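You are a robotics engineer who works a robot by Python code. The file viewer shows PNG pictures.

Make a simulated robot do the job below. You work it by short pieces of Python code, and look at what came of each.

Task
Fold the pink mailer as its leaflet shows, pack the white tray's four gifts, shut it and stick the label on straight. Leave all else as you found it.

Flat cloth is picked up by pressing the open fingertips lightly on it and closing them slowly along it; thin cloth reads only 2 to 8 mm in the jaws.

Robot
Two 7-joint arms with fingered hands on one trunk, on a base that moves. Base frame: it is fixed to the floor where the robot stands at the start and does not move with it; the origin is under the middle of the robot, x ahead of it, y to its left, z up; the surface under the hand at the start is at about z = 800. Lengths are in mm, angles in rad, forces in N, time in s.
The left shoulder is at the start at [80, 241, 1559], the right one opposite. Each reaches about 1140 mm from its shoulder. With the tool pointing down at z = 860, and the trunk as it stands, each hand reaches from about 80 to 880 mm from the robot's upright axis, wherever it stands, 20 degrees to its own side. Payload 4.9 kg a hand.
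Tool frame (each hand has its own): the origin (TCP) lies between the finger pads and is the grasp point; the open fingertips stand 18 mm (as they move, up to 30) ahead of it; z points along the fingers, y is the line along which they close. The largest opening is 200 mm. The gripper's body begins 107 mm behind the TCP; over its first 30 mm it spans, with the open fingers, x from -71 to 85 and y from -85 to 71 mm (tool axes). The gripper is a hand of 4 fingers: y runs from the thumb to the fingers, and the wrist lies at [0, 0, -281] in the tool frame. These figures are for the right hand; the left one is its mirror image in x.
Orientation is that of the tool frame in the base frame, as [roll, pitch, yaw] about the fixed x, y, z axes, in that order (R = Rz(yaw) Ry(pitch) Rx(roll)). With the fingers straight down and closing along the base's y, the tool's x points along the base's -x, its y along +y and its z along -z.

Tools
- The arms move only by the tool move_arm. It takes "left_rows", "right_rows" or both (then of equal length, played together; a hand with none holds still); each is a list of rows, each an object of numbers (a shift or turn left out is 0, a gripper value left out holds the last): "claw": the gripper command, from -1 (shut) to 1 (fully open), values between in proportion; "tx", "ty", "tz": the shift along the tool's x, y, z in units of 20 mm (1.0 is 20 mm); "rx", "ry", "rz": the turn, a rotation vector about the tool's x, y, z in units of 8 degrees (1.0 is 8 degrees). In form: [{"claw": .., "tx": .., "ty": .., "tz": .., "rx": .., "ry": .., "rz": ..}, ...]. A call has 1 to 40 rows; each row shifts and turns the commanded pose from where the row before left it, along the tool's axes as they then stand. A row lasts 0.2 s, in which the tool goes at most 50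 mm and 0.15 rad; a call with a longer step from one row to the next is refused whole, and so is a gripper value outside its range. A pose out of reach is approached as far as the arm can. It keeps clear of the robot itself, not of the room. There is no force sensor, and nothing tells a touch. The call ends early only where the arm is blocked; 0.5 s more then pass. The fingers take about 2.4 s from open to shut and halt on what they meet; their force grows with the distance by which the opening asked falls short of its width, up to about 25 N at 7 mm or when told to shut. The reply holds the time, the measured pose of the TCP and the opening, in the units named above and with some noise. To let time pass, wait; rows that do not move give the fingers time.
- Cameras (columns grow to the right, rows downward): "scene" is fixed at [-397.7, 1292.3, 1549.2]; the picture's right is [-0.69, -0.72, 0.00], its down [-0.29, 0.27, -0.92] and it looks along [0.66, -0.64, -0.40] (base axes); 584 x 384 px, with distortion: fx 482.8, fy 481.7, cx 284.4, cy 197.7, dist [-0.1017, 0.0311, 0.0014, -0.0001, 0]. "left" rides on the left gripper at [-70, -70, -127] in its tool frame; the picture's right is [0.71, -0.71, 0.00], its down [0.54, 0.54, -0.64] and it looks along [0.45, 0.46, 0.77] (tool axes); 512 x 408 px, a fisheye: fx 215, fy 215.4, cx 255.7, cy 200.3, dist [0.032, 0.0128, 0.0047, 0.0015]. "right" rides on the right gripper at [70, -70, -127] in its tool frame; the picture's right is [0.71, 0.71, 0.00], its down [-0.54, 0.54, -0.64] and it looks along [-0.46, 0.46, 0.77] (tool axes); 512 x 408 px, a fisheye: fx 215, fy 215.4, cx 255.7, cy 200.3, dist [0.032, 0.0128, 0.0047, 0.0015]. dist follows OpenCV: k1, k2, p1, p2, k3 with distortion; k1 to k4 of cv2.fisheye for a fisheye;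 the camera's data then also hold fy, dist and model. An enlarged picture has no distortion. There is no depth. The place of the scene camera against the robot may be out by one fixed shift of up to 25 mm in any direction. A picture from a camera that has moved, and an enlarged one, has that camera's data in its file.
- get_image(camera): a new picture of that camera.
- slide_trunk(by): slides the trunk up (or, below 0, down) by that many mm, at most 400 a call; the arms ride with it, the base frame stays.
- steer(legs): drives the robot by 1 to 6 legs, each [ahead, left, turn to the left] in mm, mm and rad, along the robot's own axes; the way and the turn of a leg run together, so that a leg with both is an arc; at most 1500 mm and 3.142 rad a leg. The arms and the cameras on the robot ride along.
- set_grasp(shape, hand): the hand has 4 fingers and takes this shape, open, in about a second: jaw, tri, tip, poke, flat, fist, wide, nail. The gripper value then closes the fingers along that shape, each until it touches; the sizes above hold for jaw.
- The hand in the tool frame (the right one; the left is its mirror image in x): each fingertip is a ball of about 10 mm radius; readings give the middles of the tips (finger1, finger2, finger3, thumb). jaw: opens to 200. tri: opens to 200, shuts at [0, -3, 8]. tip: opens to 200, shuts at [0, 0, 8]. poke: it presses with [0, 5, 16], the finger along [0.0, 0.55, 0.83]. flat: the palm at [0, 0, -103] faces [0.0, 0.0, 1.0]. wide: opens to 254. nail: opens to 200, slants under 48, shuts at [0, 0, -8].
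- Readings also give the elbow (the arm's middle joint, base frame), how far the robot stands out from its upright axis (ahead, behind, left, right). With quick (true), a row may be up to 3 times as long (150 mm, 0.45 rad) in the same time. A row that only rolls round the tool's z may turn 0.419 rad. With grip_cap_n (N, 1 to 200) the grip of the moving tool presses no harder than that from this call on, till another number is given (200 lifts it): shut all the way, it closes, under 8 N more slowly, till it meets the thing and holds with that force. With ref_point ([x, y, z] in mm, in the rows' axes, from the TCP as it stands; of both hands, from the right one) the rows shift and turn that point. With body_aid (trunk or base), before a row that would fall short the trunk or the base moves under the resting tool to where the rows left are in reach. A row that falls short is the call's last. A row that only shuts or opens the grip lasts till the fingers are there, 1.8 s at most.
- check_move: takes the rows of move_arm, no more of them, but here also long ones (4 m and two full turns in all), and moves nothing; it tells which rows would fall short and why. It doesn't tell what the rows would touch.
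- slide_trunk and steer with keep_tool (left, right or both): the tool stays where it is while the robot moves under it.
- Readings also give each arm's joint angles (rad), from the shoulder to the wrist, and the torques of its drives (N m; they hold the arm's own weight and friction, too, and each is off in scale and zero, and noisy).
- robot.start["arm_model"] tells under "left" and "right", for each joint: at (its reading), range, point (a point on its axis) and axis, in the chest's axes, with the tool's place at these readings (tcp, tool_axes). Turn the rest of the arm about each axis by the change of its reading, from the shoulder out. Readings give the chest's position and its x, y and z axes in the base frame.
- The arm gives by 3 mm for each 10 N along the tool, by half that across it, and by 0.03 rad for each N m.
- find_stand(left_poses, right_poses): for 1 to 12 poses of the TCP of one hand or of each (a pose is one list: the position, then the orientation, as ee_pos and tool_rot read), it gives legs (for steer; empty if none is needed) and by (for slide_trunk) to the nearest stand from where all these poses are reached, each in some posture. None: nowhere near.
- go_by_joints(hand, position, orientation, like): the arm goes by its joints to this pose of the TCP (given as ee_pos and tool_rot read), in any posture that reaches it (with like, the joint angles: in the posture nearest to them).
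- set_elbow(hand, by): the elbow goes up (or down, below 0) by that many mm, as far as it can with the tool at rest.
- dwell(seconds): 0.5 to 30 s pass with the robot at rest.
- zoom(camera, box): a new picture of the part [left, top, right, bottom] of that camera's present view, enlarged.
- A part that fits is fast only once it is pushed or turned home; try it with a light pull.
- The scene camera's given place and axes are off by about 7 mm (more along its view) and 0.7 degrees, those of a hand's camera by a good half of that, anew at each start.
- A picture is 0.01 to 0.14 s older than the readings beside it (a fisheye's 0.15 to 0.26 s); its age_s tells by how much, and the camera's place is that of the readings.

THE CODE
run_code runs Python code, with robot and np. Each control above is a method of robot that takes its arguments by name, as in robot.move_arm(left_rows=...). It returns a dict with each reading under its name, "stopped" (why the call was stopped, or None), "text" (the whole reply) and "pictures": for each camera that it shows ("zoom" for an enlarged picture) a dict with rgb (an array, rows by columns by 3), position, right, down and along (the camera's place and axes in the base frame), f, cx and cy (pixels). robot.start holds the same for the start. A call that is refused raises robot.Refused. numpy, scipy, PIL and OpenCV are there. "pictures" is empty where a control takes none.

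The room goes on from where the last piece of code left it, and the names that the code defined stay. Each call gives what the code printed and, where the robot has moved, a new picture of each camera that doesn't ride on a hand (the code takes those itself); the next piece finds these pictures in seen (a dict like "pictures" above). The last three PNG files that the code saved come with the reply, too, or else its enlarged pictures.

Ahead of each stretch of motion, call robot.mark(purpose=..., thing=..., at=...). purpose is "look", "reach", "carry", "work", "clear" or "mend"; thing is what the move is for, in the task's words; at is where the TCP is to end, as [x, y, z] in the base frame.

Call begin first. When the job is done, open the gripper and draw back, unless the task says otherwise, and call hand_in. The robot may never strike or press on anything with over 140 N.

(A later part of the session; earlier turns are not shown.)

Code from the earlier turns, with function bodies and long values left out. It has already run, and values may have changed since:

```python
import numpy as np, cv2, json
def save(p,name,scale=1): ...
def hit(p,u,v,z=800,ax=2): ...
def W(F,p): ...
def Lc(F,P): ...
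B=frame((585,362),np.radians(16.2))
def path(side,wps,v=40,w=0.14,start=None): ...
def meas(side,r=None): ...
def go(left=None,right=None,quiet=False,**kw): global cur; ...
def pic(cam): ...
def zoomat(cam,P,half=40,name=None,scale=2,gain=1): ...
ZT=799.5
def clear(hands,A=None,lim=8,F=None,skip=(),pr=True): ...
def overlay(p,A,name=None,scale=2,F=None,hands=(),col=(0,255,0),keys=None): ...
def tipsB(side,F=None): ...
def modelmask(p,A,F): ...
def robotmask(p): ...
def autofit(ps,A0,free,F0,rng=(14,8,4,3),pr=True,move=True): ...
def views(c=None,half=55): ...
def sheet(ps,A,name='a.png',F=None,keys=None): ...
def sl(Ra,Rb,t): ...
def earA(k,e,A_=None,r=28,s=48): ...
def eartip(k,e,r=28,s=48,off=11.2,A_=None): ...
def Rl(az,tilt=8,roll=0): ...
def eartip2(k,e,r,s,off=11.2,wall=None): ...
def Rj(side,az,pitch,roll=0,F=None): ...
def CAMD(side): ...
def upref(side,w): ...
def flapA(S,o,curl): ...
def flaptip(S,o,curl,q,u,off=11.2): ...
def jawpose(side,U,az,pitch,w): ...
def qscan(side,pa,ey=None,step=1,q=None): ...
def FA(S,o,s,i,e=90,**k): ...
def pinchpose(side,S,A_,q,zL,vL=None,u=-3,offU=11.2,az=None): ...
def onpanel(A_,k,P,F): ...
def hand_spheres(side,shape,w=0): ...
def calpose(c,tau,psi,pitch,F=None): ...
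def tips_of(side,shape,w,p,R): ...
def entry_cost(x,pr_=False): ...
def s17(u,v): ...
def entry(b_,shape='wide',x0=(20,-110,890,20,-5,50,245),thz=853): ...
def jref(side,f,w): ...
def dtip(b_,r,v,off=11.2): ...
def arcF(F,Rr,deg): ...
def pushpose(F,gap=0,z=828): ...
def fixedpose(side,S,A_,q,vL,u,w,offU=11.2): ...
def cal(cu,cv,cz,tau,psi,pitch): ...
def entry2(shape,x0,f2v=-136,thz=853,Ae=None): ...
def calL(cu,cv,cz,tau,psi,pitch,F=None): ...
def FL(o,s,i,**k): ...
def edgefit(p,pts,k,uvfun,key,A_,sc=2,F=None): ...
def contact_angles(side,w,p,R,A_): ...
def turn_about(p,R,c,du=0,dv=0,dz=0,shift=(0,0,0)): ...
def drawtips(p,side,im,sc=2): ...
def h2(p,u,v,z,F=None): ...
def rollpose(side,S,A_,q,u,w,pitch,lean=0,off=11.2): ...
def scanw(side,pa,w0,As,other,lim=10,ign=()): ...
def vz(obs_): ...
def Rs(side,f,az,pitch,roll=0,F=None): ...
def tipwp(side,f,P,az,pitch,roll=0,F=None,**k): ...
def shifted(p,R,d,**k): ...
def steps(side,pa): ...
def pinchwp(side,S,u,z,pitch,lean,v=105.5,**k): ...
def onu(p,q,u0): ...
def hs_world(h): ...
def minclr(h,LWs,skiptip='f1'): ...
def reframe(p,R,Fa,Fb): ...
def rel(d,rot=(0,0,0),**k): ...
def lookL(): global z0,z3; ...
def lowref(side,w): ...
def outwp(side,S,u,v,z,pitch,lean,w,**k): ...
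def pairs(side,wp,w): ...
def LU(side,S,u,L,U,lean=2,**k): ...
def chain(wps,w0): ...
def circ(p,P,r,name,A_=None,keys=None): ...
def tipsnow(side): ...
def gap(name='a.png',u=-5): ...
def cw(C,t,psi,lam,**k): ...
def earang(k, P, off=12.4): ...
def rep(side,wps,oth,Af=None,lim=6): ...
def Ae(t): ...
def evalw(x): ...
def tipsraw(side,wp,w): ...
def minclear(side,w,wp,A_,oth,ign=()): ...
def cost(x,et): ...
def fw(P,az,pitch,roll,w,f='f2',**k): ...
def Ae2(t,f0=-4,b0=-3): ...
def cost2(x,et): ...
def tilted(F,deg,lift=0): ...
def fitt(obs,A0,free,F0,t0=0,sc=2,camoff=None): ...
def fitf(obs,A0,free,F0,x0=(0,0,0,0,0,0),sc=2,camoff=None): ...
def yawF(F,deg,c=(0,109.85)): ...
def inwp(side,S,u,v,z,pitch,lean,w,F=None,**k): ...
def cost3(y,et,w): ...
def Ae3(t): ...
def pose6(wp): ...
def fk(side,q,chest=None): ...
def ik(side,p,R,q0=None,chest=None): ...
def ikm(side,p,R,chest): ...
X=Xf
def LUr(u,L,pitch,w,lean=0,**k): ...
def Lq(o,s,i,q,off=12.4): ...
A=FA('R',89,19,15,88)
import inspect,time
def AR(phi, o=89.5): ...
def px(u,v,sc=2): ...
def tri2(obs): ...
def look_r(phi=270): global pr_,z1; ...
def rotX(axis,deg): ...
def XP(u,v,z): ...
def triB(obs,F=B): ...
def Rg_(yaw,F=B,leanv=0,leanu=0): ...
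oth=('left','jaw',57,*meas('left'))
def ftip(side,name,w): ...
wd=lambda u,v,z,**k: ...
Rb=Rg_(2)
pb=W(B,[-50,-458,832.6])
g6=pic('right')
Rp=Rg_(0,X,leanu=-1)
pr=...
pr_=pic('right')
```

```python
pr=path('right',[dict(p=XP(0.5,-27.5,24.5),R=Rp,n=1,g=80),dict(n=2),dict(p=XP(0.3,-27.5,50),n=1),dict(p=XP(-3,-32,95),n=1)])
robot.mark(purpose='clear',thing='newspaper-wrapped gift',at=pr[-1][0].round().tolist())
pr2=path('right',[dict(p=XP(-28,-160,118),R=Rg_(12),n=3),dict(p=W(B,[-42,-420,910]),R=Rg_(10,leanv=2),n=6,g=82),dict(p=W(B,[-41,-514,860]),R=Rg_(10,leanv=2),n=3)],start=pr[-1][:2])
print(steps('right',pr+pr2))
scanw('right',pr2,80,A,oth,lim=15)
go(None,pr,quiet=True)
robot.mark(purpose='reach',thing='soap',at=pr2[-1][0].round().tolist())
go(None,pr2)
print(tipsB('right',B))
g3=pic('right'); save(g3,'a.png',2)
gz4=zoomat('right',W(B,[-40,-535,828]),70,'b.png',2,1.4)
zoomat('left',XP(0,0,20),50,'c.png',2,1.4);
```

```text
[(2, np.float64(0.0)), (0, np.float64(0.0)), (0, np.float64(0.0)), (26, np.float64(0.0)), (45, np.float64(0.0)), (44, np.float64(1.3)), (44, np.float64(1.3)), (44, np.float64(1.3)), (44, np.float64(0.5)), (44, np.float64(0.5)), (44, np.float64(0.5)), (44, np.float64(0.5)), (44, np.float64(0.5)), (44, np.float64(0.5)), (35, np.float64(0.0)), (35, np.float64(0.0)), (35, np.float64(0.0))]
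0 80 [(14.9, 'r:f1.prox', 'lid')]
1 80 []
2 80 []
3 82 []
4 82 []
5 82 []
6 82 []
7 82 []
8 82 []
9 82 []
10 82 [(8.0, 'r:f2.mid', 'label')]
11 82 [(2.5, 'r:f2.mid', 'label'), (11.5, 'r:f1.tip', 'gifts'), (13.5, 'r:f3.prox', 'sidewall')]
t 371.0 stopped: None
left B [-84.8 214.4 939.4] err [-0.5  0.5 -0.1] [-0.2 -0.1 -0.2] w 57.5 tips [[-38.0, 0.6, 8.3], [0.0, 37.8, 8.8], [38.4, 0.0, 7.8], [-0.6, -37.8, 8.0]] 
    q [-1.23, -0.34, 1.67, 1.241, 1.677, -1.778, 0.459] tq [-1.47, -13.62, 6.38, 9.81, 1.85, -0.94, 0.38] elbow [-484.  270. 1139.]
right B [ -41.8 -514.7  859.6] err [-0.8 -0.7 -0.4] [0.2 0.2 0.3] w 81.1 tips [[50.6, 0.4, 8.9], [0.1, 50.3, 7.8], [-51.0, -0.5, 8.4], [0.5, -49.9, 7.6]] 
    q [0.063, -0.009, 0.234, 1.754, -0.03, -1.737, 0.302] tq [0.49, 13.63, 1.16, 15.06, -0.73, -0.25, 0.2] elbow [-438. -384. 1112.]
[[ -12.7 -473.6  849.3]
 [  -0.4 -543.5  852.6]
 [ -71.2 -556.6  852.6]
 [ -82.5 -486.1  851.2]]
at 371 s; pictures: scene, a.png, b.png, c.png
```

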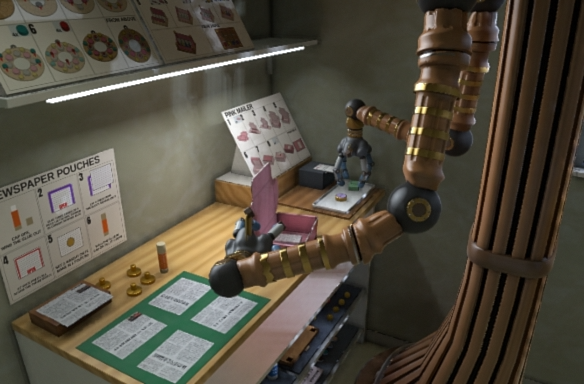

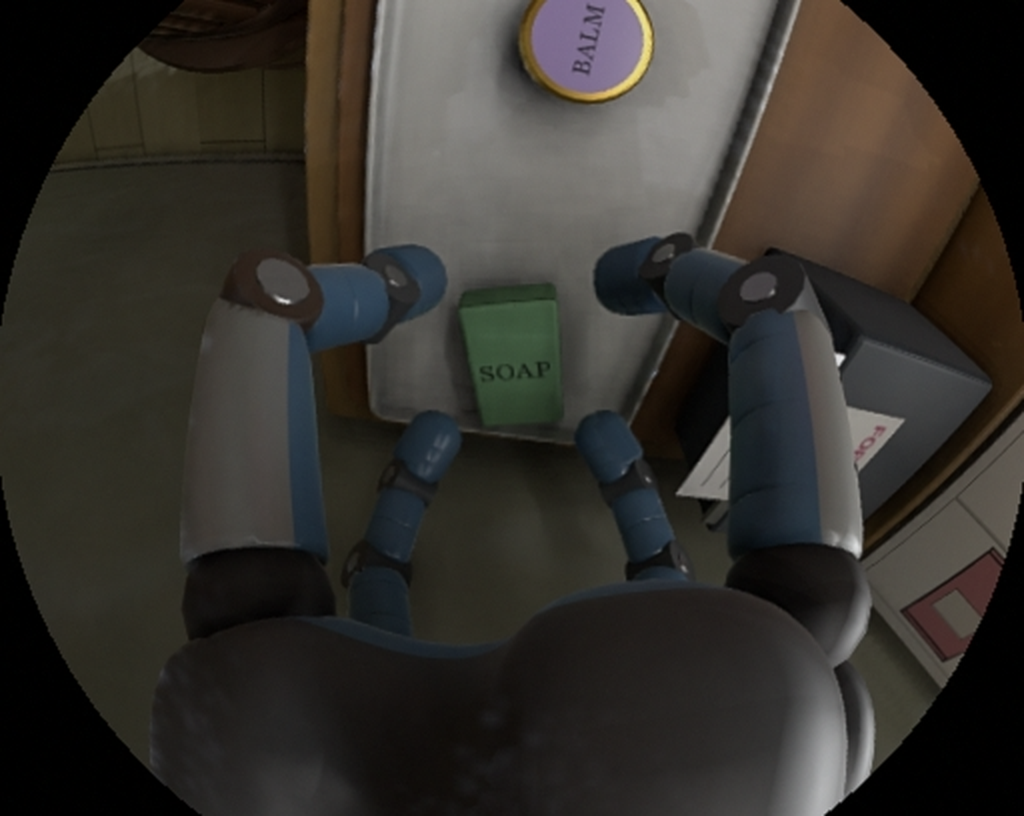

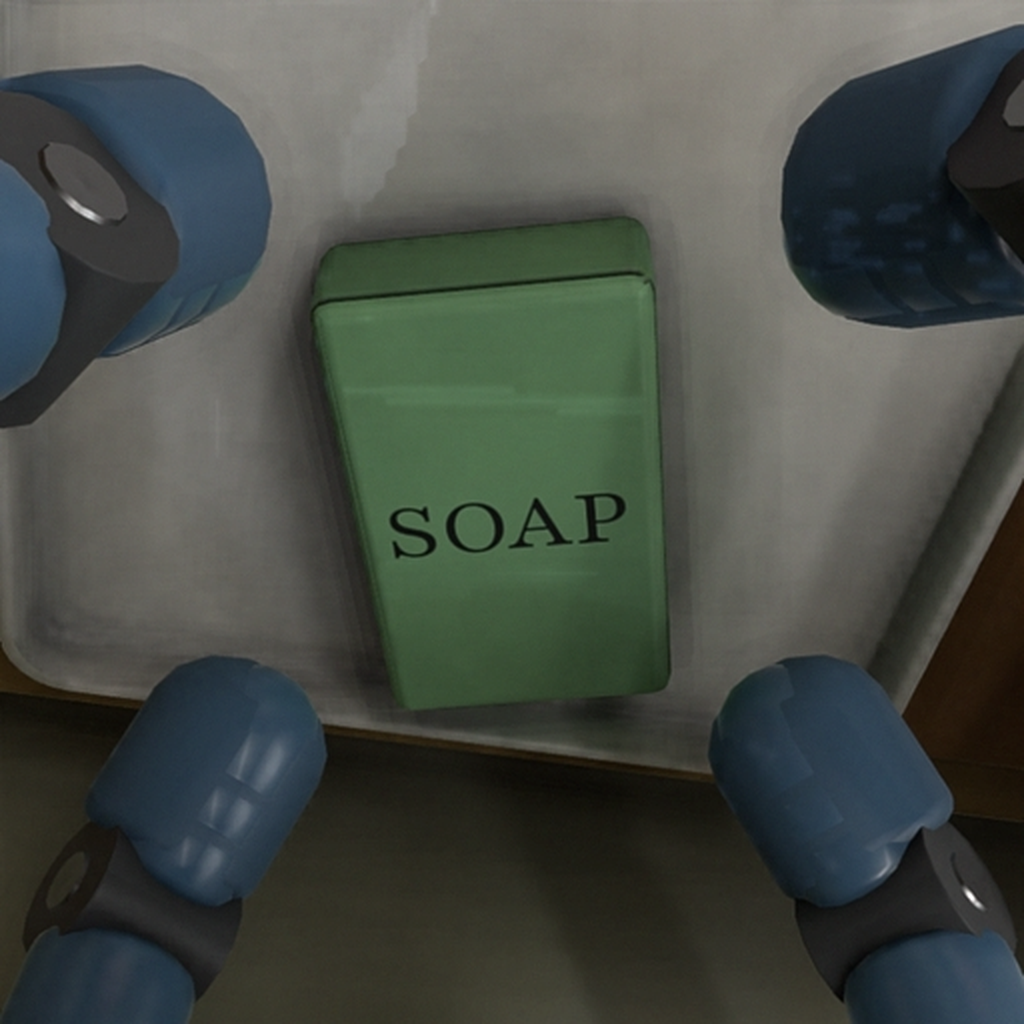

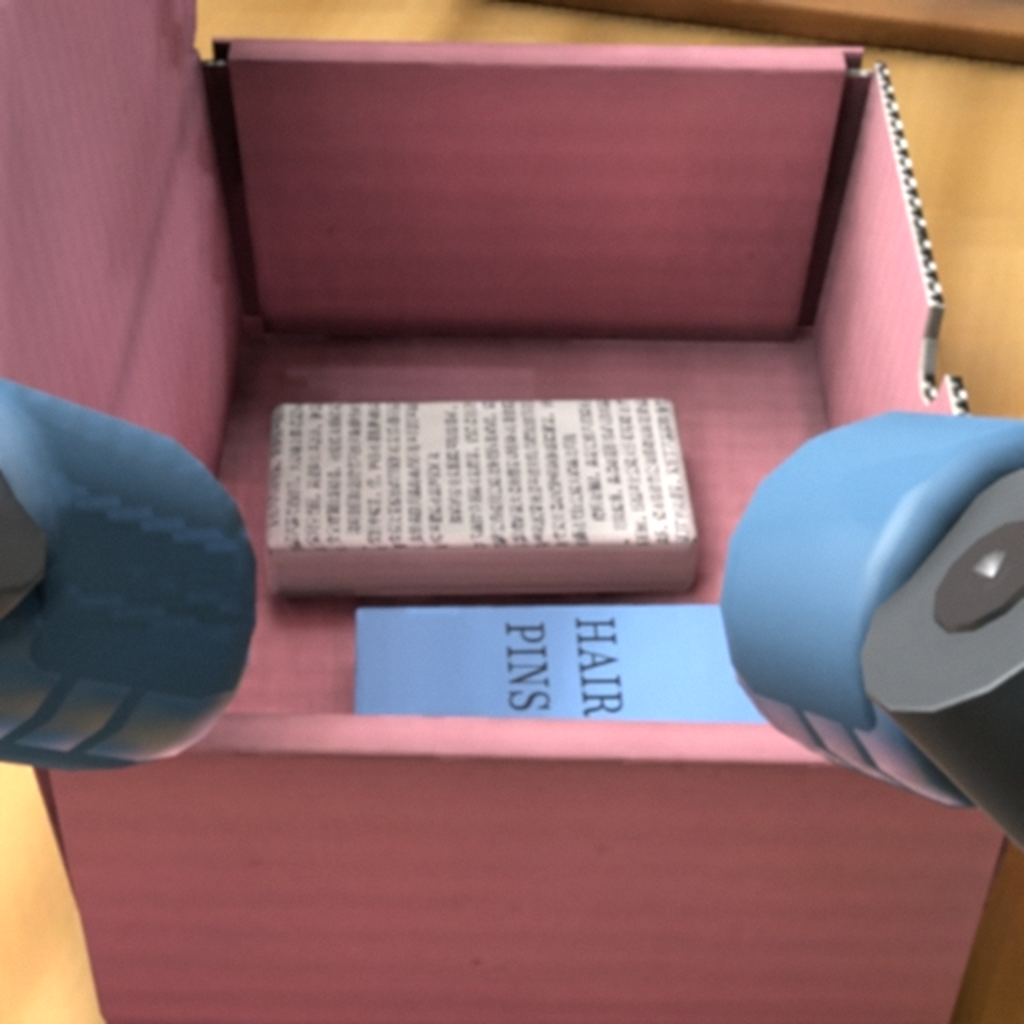

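```python
Q=np.array([Lc(B,hit(gz4,*px(*q),829.5)) for q in [(313,305),(654,277),(671,689),(401,710)]]); print(Q.round(1))
cs=Q.mean(0); ax=(Q[2]+Q[3]-Q[0]-Q[1])/2; ya=np.degrees(np.arctan2(ax[0],-ax[1])); print(cs,np.linalg.norm(ax),ya)
print('rim inner',[Lc(B,hit(gz4,*px(*q),823)).round(1) for q in [(100,690),(700,757)]],'wall',[Lc(B,hit(gz4,*px(*q),ZT)).round(1) for q in [(60,703),(700,779)]])
print('label',[Lc(B,hit(g3,*px(*q),881.5)).round(1) for q in [(676,494),(727,418),(904,419)]],'balm',Lc(B,hit(g3,*px(588,42),830)).round(1))
av=np.array([np.sin(np.radians(ya)),-np.cos(np.radians(ya)),0]); bv=np.array([-av[1],av[0],0])
for yaw,a_,b_ in [(10,-10,3),(8,-10,4),(12,-11,2),(6,-9,5)]:
    c=cs+a_*av+b_*bv; c[2]=833.5; R_=Rg_(yaw,leanv=2); S,N=hand_spheres('right','jaw',81)
    T_={n[:2]:Lc(B,R_@S[i,:3]+W(B,c)) for i,n in enumerate(N) if n.endswith('.tip')}
    print(yaw,c.round(1),{k:(round((v-cs)@av,1),round((v-cs)@bv,1),round(v[1],1)) for k,v in T_.items()})
    for dz in (0,12,24): print('   ',[x for x in clear([('right','jaw',81,W(B,c+[0,0,dz]),R_)],None,lim=15,pr=False) if x[2] in('label','sidewall','disp')])
```

```text
[[ -70.  -504.6  829.5]
 [ -30.8 -493.4  829.5]
 [ -11.1 -558.9  829.5]
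 [ -50.1 -571.   829.5]]
[ -40.49284876 -531.9413816   829.5       ] 68.87788322369147 16.690802212682563
rim inner [array([ -96.4, -582.2,  823. ]), array([  -0.3, -579.1,  823. ])] wall [array([-108.5, -611.6,  799.5]), array([  10.5, -609.1,  799.5])]
label [array([  30.6, -543.5,  881.5]), array([  29.5, -498. ,  881.5]), array([ 123.8, -482.3,  881.5])] balm [ -43.3 -397.2  830. ]
10 [ -40.5 -521.5  833.5] {'f1': (np.float64(-41.0), np.float64(42.5), np.float64(-480.4)), 'f2': (np.float64(29.9), np.float64(34.2), np.float64(-550.7)), 'f3': (np.float64(21.5), np.float64(-36.7), np.float64(-563.1)), 'th': (np.float64(-49.3), np.float64(-28.4), np.float64(-492.8))}
    [(6.2, 'r:f3.prox', 'sidewall'), (6.8, 'r:f2.mid', 'label'), (12.5, 'r:f2.prox', 'disp')]
    [(6.2, 'r:f3.prox', 'sidewall'), (6.3, 'r:f2.mid', 'label')]
    [(6.2, 'r:f3.prox', 'sidewall'), (6.7, 'r:f2.mid', 'label')]
8 [ -39.5 -521.2  833.5] {'f1': (np.float64(-39.6), np.float64(44.6), np.float64(-481.2)), 'f2': (np.float64(30.9), np.float64(33.8), np.float64(-551.9)), 'f3': (np.float64(20.1), np.float64(-36.8), np.float64(-561.8)), 'th': (np.float64(-50.4), np.float64(-26.0), np.float64(-491.1))}
    [(8.2, 'r:f3.prox', 'sidewall'), (8.8, 'r:f2.mid', 'label'), (13.3, 'r:f2.prox', 'disp')]
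    [(8.2, 'r:f2.mid', 'label'), (8.2, 'r:f3.prox', 'sidewall')]
    [(8.2, 'r:f3.prox', 'sidewall'), (8.4, 'r:f2.mid', 'label')]
12 [ -41.7 -520.8  833.5] {'f1': (np.float64(-43.4), np.float64(40.4), np.float64(-478.8)), 'f2': (np.float64(27.8), np.float64(34.6), np.float64(-548.6)), 'f3': (np.float64(21.9), np.float64(-36.6), np.float64(-563.4)), 'th': (np.float64(-49.2), np.float64(-30.8), np.float64(-493.6))}
    [(4.0, 'r:f2.mid', 'label'), (5.3, 'r:f3.prox', 'sidewall'), (12.2, 'r:f2.prox', 'disp')]
    [(3.7, 'r:f2.mid', 'label'), (5.3, 'r:f3.prox', 'sidewall')]
    [(4.5, 'r:f2.mid', 'label'), (5.3, 'r:f3.prox', 'sidewall')]
6 [ -38.3 -521.9  833.5] {'f1': (np.float64(-37.2), np.float64(46.6), np.float64(-482.9)), 'f2': (np.float64(33.0), np.float64(33.4), np.float64(-553.9)), 'f3': (np.float64(19.7), np.float64(-36.8), np.float64(-561.4)), 'th': (np.float64(-50.4), np.float64(-23.6), np.float64(-490.4))}
    [(9.3, 'r:f3.prox', 'sidewall'), (11.7, 'r:f2.mid', 'label'), (13.8, 'r:f2.prox', 'disp')]
    [(9.3, 'r:f3.prox', 'sidewall'), (10.8, 'r:f2.mid', 'label')]
    [(9.3, 'r:f3.prox', 'sidewall'), (10.7, 'r:f2.mid', 'label')]
at 371 s; pictures: none, as the robot has not moved
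```

```python
c=cs-8.5*av+3.8*bv; c[2]=833.3; ps=W(B,c+[0.5,0.5,0]); Rs_=Rg_(9,leanv=1.5)
pr=path('right',[dict(p=ps+[0,0,20],R=Rs_,n=2,g=85),dict(p=ps,n=2)])
for a in pr: print([x for x in clear([('right','jaw',85,a[0],a[1])],None,lim=15,pr=False) if x[2] in('label','sidewall','disp')])
robot.mark(purpose='reach',thing='soap',at=ps.round().tolist())
go(None,pr)
print(tipsB('right',B))
zoomat('scene',W(B,[-25,-520,845]),22,'b.png',2,1.3);
gz4=zoomat('right',W(B,[-40,-525,828]),90,'a.png',2,1.4)
```

```text
[(4.3, 'r:f2.mid', 'label'), (8.9, 'r:f3.prox', 'sidewall')]
[(5.0, 'r:f3.prox', 'sidewall'), (7.8, 'r:f2.mid', 'label')]
[(5.0, 'r:f3.prox', 'sidewall'), (8.1, 'r:f2.mid', 'label'), (13.5, 'r:f2.prox', 'disp')]
[(5.0, 'r:f3.prox', 'sidewall'), (9.2, 'r:f2.mid', 'label'), (10.8, 'r:f2.prox', 'disp')]
t 372.1 stopped: None
left B [-84.8 214.4 939.5] err [-0.5  0.5  0. ] [-0.2 -0.1 -0.2] w 57.5 tips [[-38.0, 0.6, 8.3], [0.0, 37.8, 8.8], [38.4, 0.0, 7.8], [-0.6, -37.8, 8.0]] 
    q [-1.232, -0.34, 1.67, 1.241, 1.677, -1.778, 0.459] tq [-1.62, -14.1, 6.0, 10.21, 1.96, -0.93, 0.37] elbow [-484.  270. 1139.]
right B [ -38.3 -524.2  834.1] err [ 0.5 -2.   0.8] [-0.3 -0.1  0.3] w 84.9 tips [[52.1, -0.4, 7.9], [-0.1, 51.9, 8.1], [-52.2, 0.7, 8.3], [0.9, -52.2, 8.1]] 
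    q [0.073, -0.002, 0.244, 1.682, -0.03, -1.669, 0.3] tq [1.1, 13.33, 1.55, 13.18, -0.83, -0.04, 0.19] elbow [-432. -383. 1111.]
[[  -8.2 -481.9  824.9]
 [   3.9 -554.8  827.1]
 [ -68.1 -567.3  827.1]
 [ -80.1 -493.4  824.9]]
at 372 s; pictures: scene, b.png, a.png
```

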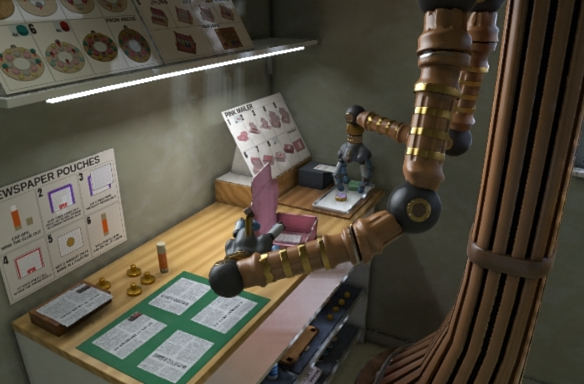

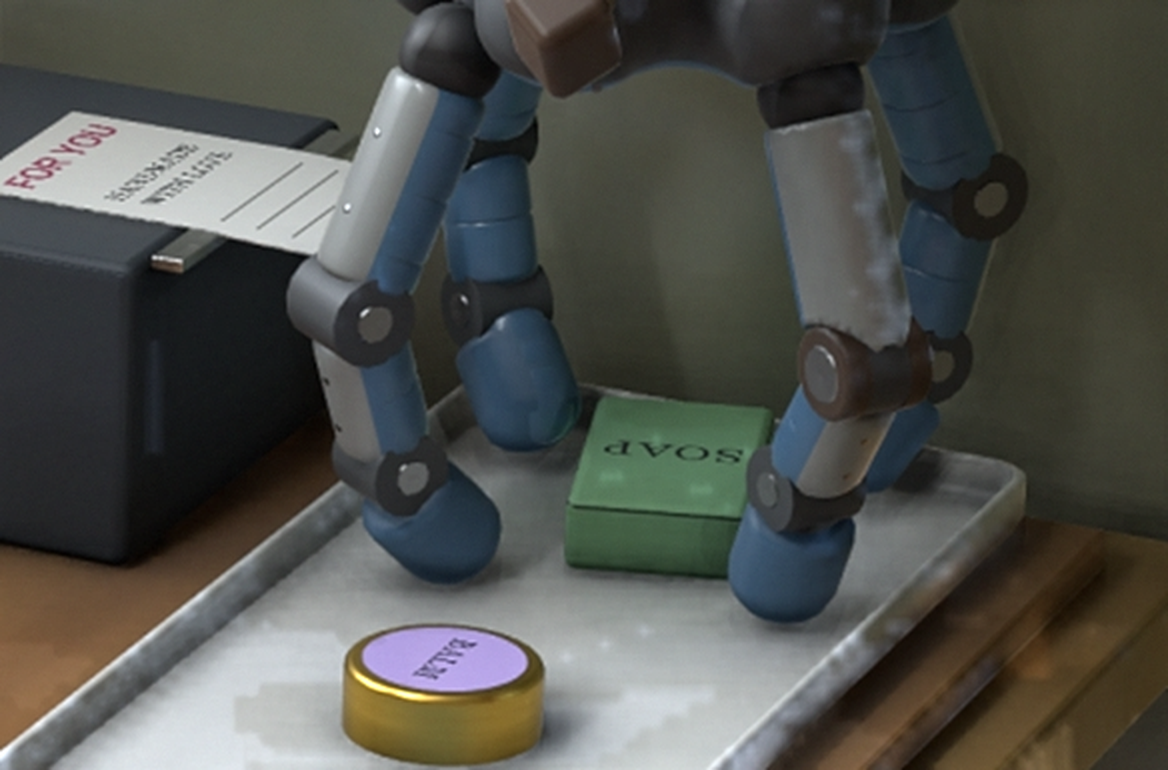

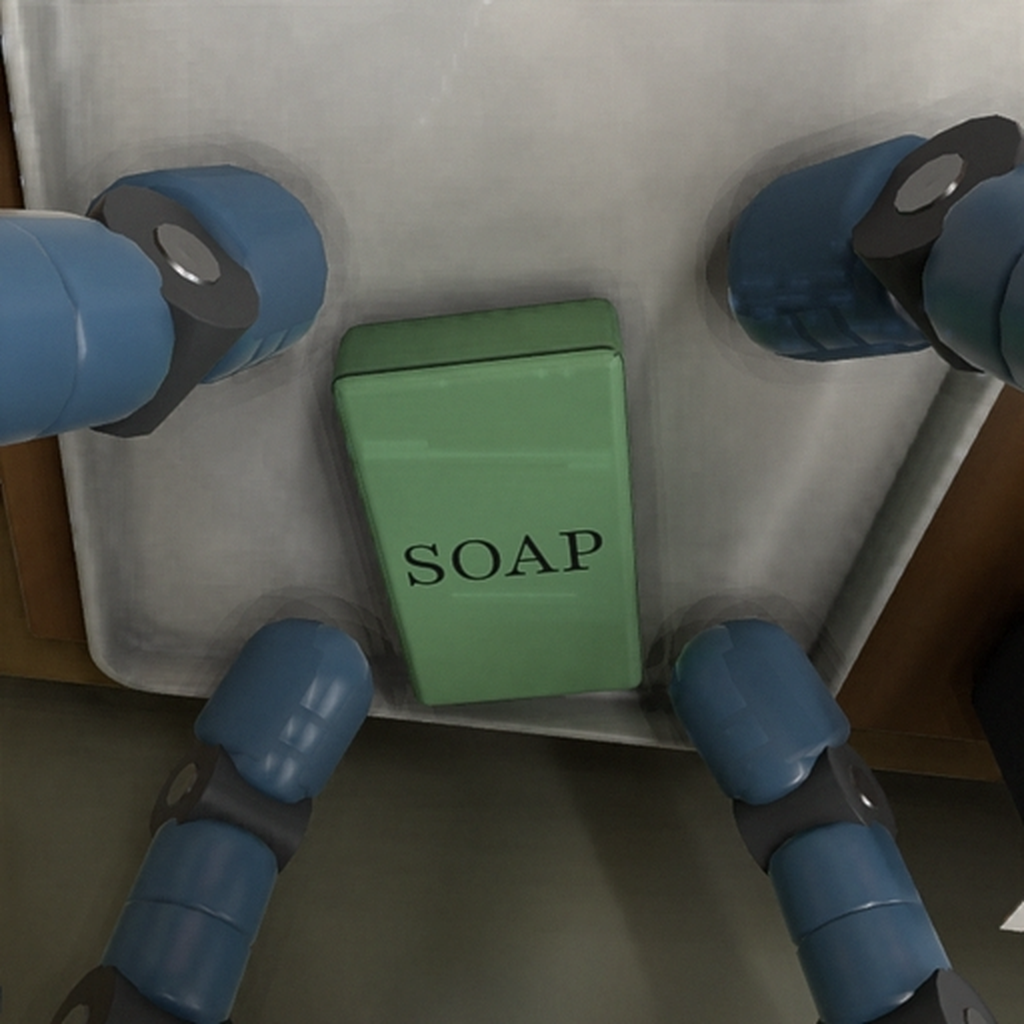

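```python
ps2=ps+B['R']@(-2.2*bv+0.5*av); Rs2=Rg_(12,leanv=1.5)
pr=path('right',[dict(p=ps,n=1,g=0),dict(p=ps2,R=Rs2,n=1),dict(n=3)])
robot.mark(purpose='reach',thing='soap (grip)',at=ps2.round().tolist())
go(None,pr,grip_cap_n=10)
print(tipsB('right',B))
zoomat('scene',W(B,[-25,-520,845]),22,'b.png',2,1.3);
gz4=zoomat('right',W(B,[-40,-525,828]),90,'a.png',2,1.4)
```

```text
t 373.6 stopped: None
left B [-84.8 214.4 939.3] err [-0.5  0.5 -0.2] [-0.2 -0.1 -0.2] w 57.5 tips [[-38.0, 0.6, 8.3], [0.0, 37.8, 8.8], [38.4, 0.0, 7.8], [-0.6, -37.8, 8.0]] 
    q [-1.232, -0.34, 1.67, 1.241, 1.679, -1.778, 0.459] tq [-0.29, -13.44, 5.52, 10.56, 1.9, -0.99, 0.42] elbow [-484.  270. 1139.]
right B [ -40.7 -524.9  834.7] err [ 0.1 -1.6  1.4] [-0.2  0.   0.1] w 61.1 tips [[38.0, 0.0, 7.9], [0.6, 42.6, 7.8], [-39.7, 0.1, 7.4], [0.7, -40.5, 7.2]] 
    q [0.077, -0.003, 0.246, 1.684, -0.024, -1.67, 0.246] tq [0.86, 13.91, 1.39, 14.92, -0.81, -0.1, 0.19] elbow [-437. -386. 1108.]
[[ -20.  -493.2  825.9]
 [  -4.6 -547.8  827.6]
 [ -62.1 -558.5  828.3]
 [ -74.3 -502.5  826.9]]
at 374 s; pictures: scene, b.png, a.png
```

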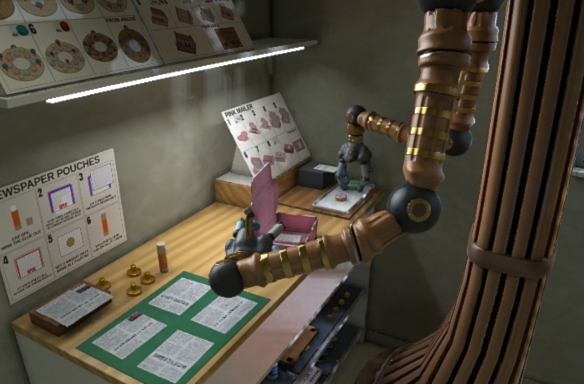

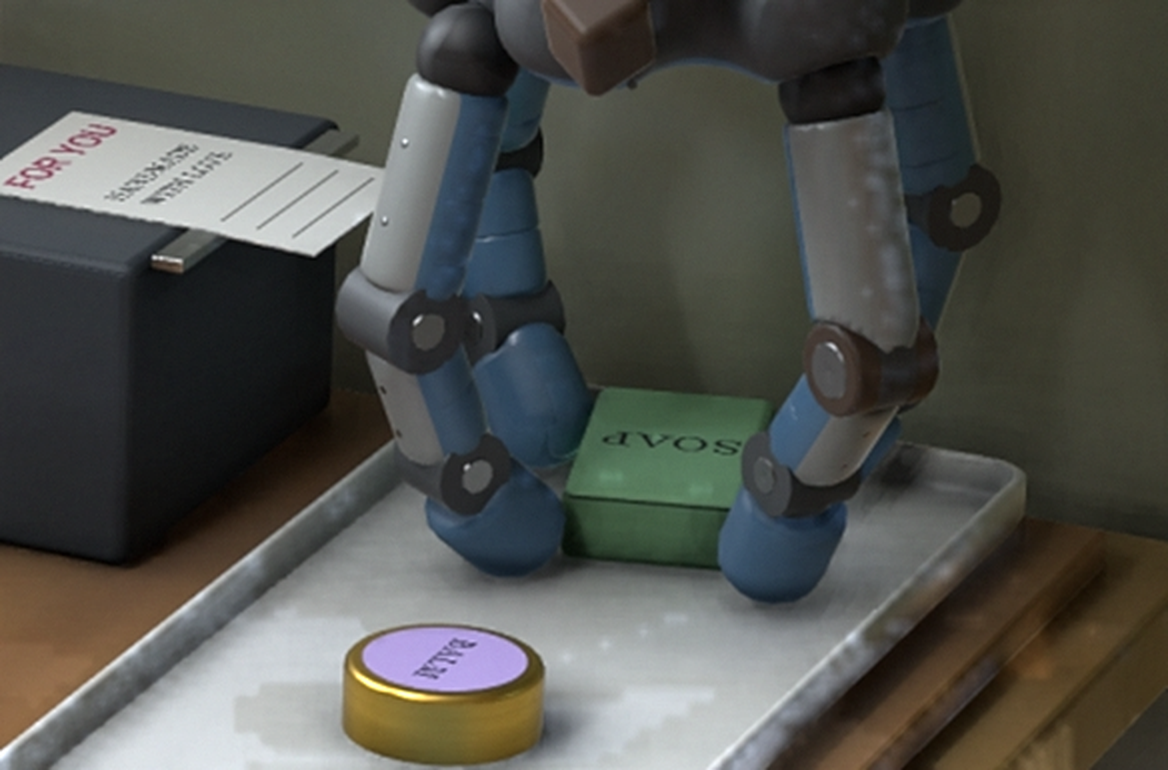

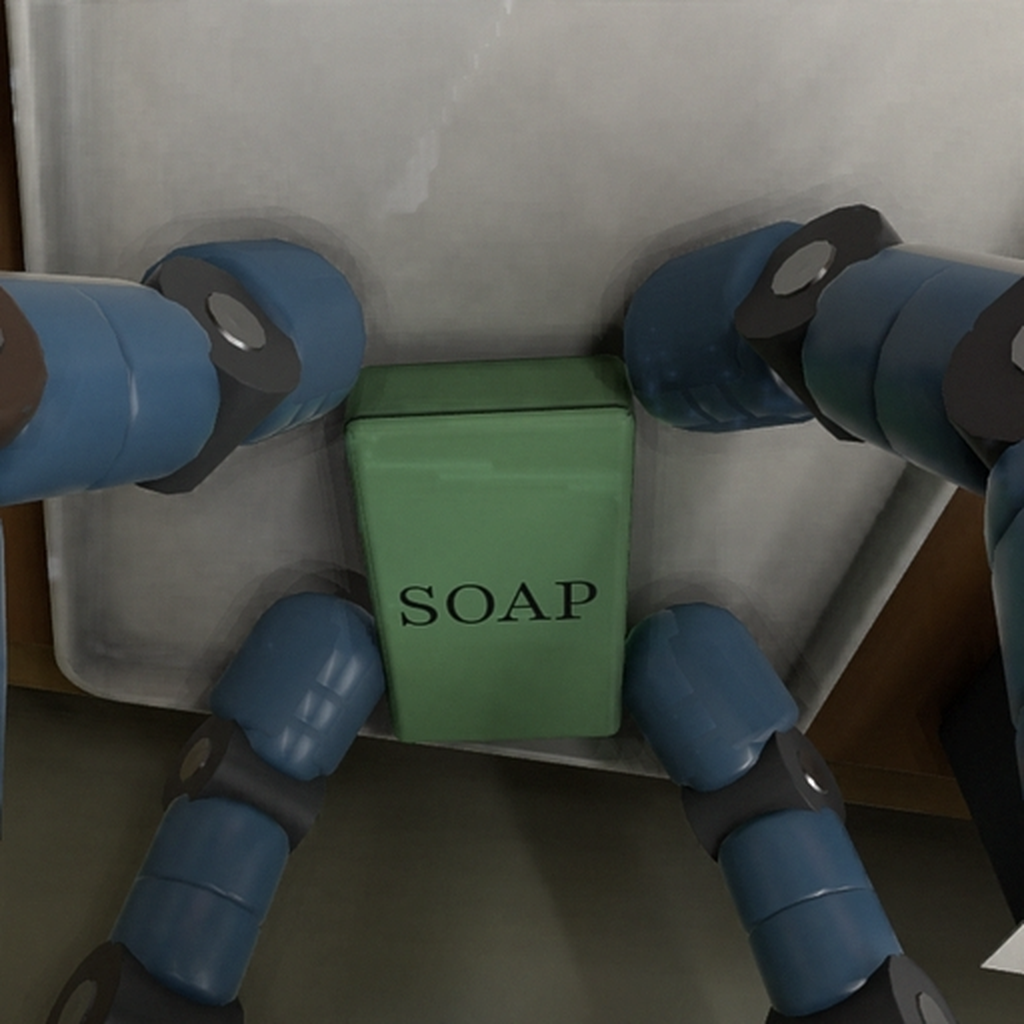

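```python
print(Lc(B,tipsnow('right')).round(1))
pr=path('right',[dict(p=ps2+B['R']@[-1,2,12],n=2),dict(p=ps2+B['R']@[-8,8,28],n=1)])
for a in pr: print([x for x in clear([('right','jaw',62,a[0],a[1])],None,lim=15,pr=False) if x[2] in('label','sidewall','disp')])
robot.mark(purpose='carry',thing='soap into the mailer',at=XP(0,-18,35).round().tolist())
go(None,pr)
print(tipsB('right',B))
zoomat('scene',W(B,[-35,-520,850]),22,'b.png',2,1.3);
gz4=zoomat('right',meas('right')[0]+[0,0,-8],90,'a.png',2,1.4)
```

```text
[[ -19.1 -492.2  825. ]
 [  -2.7 -547.   827. ]
 [ -61.1 -558.1  827. ]
 [ -73.1 -502.6  825. ]]
[(4.5, 'r:f2.mid', 'label'), (8.0, 'r:f3.prox', 'sidewall')]
[(4.1, 'r:f2.mid', 'label'), (9.0, 'r:f3.prox', 'sidewall')]
[(12.1, 'r:f2.mid', 'label')]
t 374.7 stopped: None
left B [-85.  214.4 939.5] err [-0.8  0.6  0. ] [-0.2 -0.1 -0.2] w 57.5 tips [[-38.0, 0.6, 8.3], [0.0, 37.8, 8.8], [38.4, 0.0, 7.8], [-0.6, -37.8, 8.0]] 
    q [-1.232, -0.34, 1.67, 1.241, 1.679, -1.778, 0.459] tq [-1.22, -13.96, 6.42, 9.5, 2.03, -0.88, 0.41] elbow [-484.  270. 1139.]
right B [ -48.7 -516.7  860.4] err [ 0.1 -1.4 -0.9] [-0.3 -0.   0.1] w 56.5 tips [[28.9, 0.0, 4.4], [3.1, 36.0, 7.3], [-37.7, -3.0, 7.9], [0.1, -33.0, 6.6]] 
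    q [0.07, -0.028, 0.237, 1.773, -0.021, -1.735, 0.262] tq [0.39, 13.52, 1.0, 16.02, -0.67, -0.21, 0.21] elbow [-445. -384. 1112.]
[[ -33.  -492.6  855.2]
 [ -16.8 -533.9  853.7]
 [ -71.7 -547.   853.5]
 [ -76.3 -498.9  853.2]]
at 375 s; pictures: scene, b.png, a.png
```

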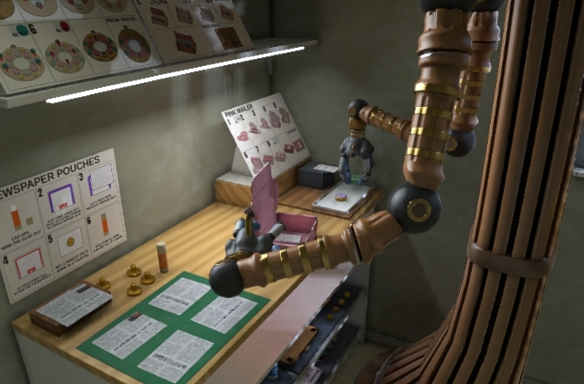

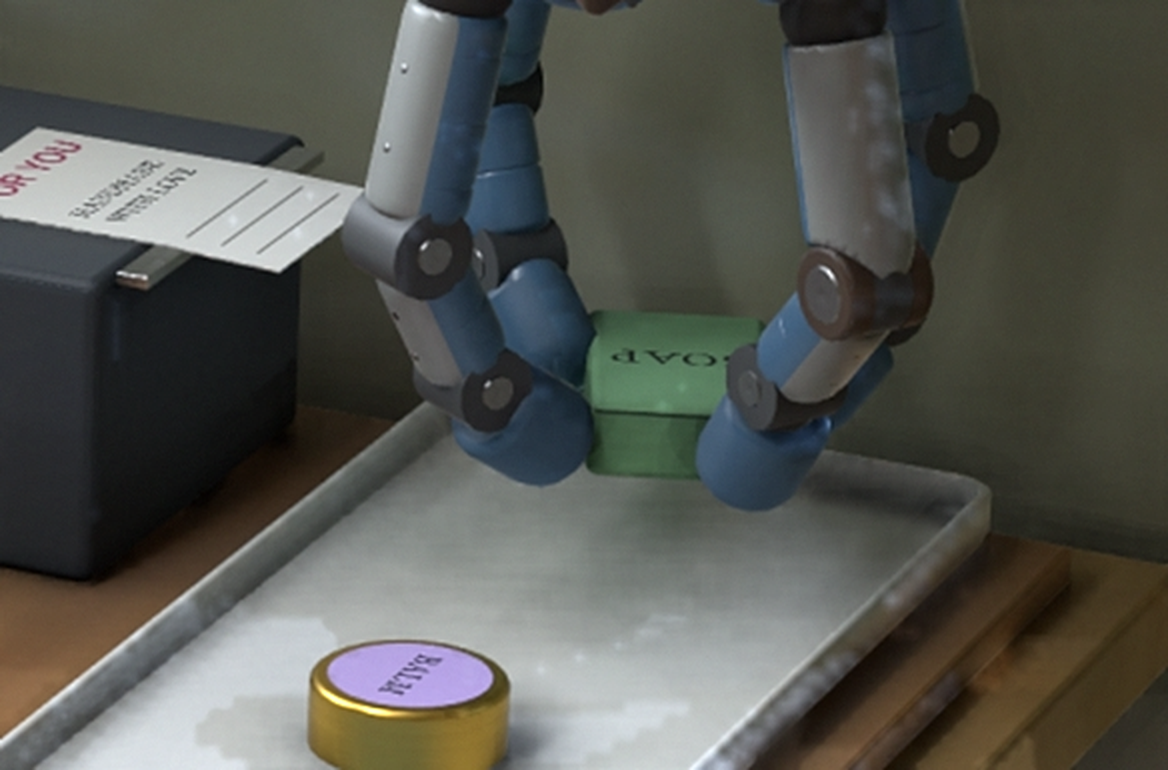

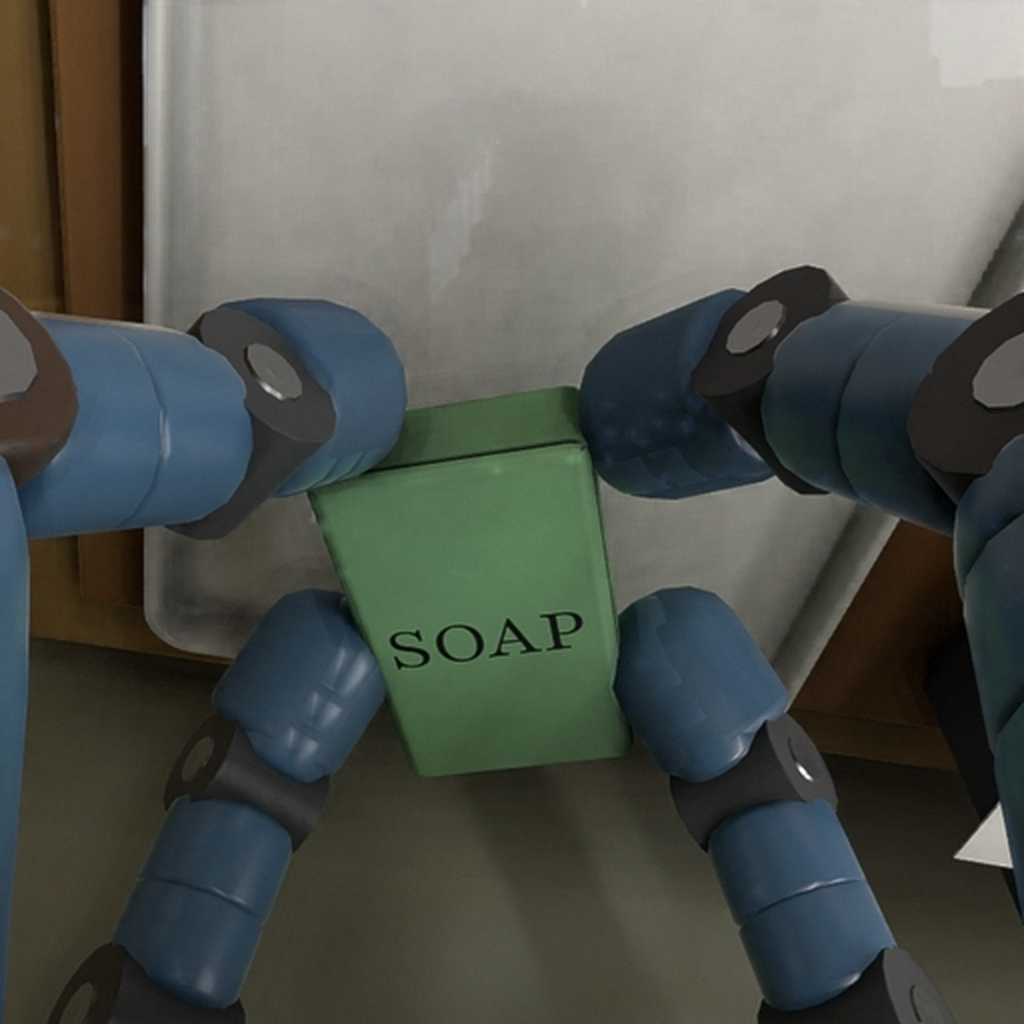

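```python
t1=Lc(B,tipsnow('right')).round(1); print(t1)
time.sleep(2)
gz4b=zoomat('right',meas('right')[0]+[0,0,-8],90,'a.png',2,1.4)
r=robot.check_move(right_rows=[dict(tx=0)]); print(r['text'][:300]); print(r.get('time'))
zoomat('scene',W(B,[-35,-520,850]),22,'b.png',2,1.3);
```

```text
[[ -31.4 -491.8  856. ]
 [ -15.3 -532.9  855. ]
 [ -69.2 -546.4  855. ]
 [ -75.2 -498.8  855. ]]
every row is in reach
right fingertips at the last pose, as now bent (base frame): [[692.0, -119.0, 856.0], [719.0, -154.0, 855.0], [671.0, -182.0, 855.0], [652.0, -138.0, 855.0]]
None
at 375 s; pictures: scene, a.png, b.png
```

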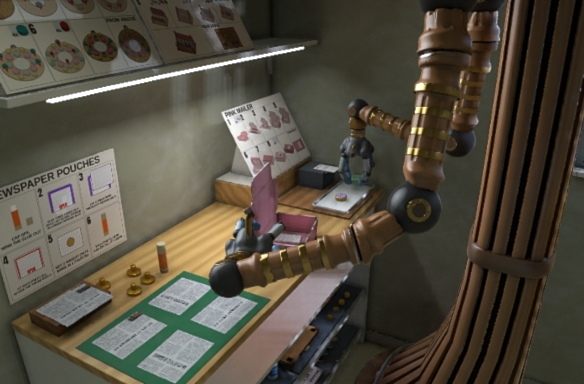

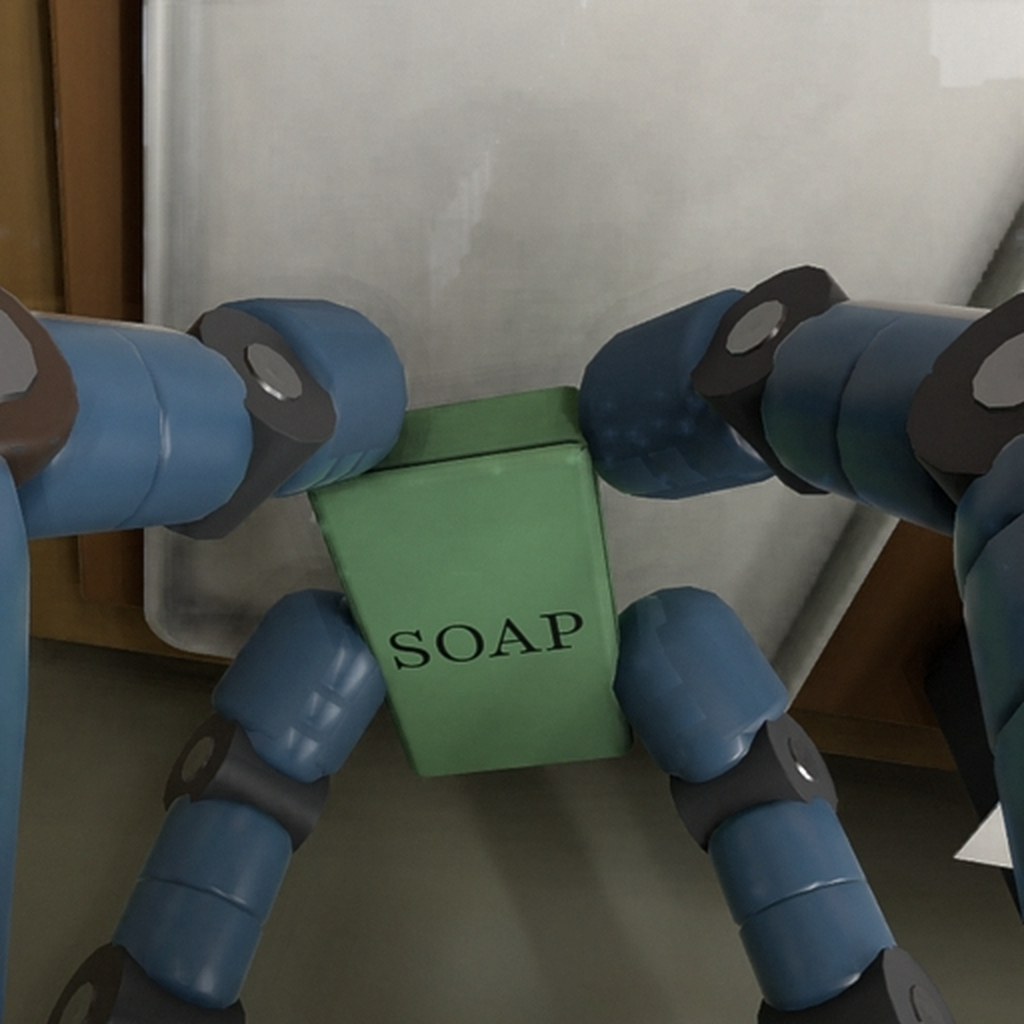

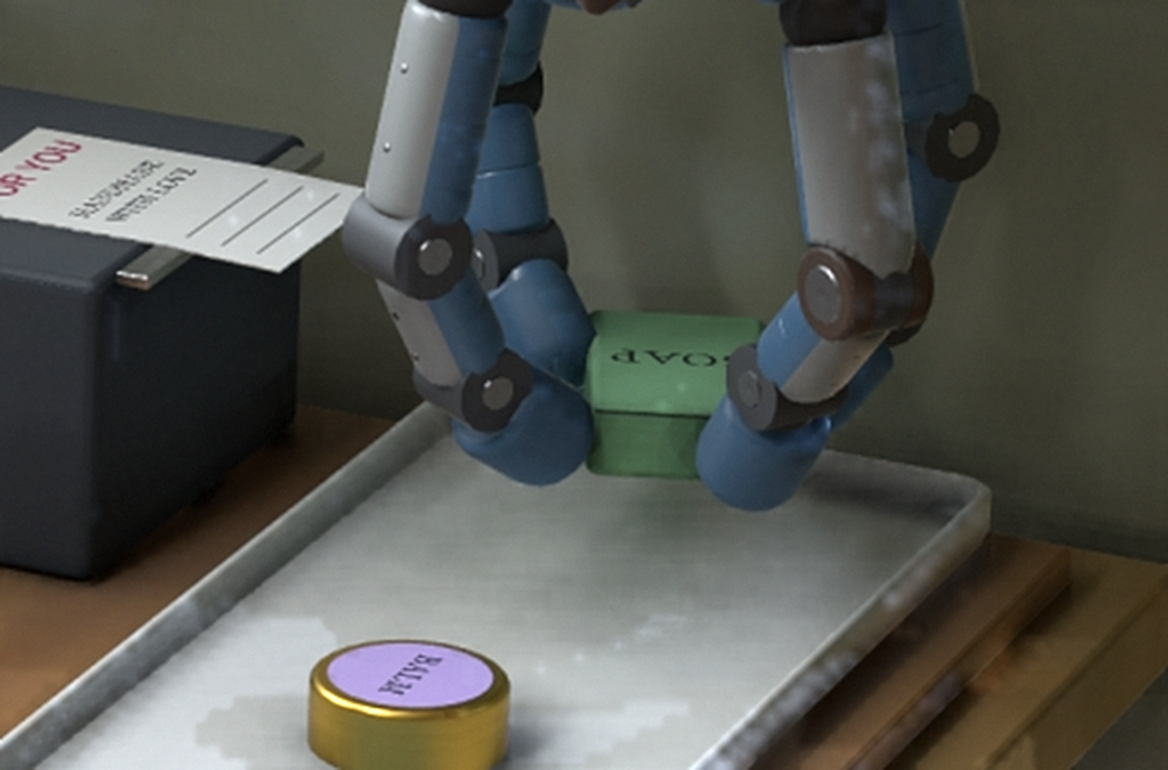

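```python
pr=path('right',[dict(p=W(B,[-52,-445,866]),R=Rg_(11),n=3)])
robot.mark(purpose='carry',thing='soap into the mailer',at=XP(0,-15,35).round().tolist())
go(None,pr)
gz4=zoomat('right',meas('right')[0]+[0,0,-8],90,'a.png',2,1.4)
gs=zoomat('scene',W(B,[-52,-450,855]),22,'b.png',2,1.3);
```

```text
t 376.0 stopped: None
left B [-84.8 214.4 939.4] err [-0.5  0.5 -0.1] [-0.2 -0.1 -0.2] w 57.5 tips [[-38.0, 0.6, 8.3], [0.0, 37.8, 8.8], [38.4, 0.0, 7.8], [-0.6, -37.8, 8.0]] 
    q [-1.232, -0.34, 1.67, 1.241, 1.679, -1.778, 0.459] tq [-0.88, -13.64, 5.96, 10.56, 1.8, -0.95, 0.41] elbow [-484.  268. 1138.]
right B [ -52.3 -446.6  865.9] err [-0.3 -1.6 -0.1] [-0.4  0.2  0.2] w 56.5 tips [[30.5, -1.0, 5.9], [2.3, 37.0, 7.4], [-36.6, -1.5, 7.2], [0.1, -33.0, 6.6]] 
    q [0.007, -0.068, 0.157, 1.829, 0.005, -1.763, 0.426] tq [0.77, 12.61, 1.12, 15.78, -0.66, -0.12, 0.15] elbow [-462. -376. 1110.]
at 376 s; pictures: scene, a.png, b.png
```

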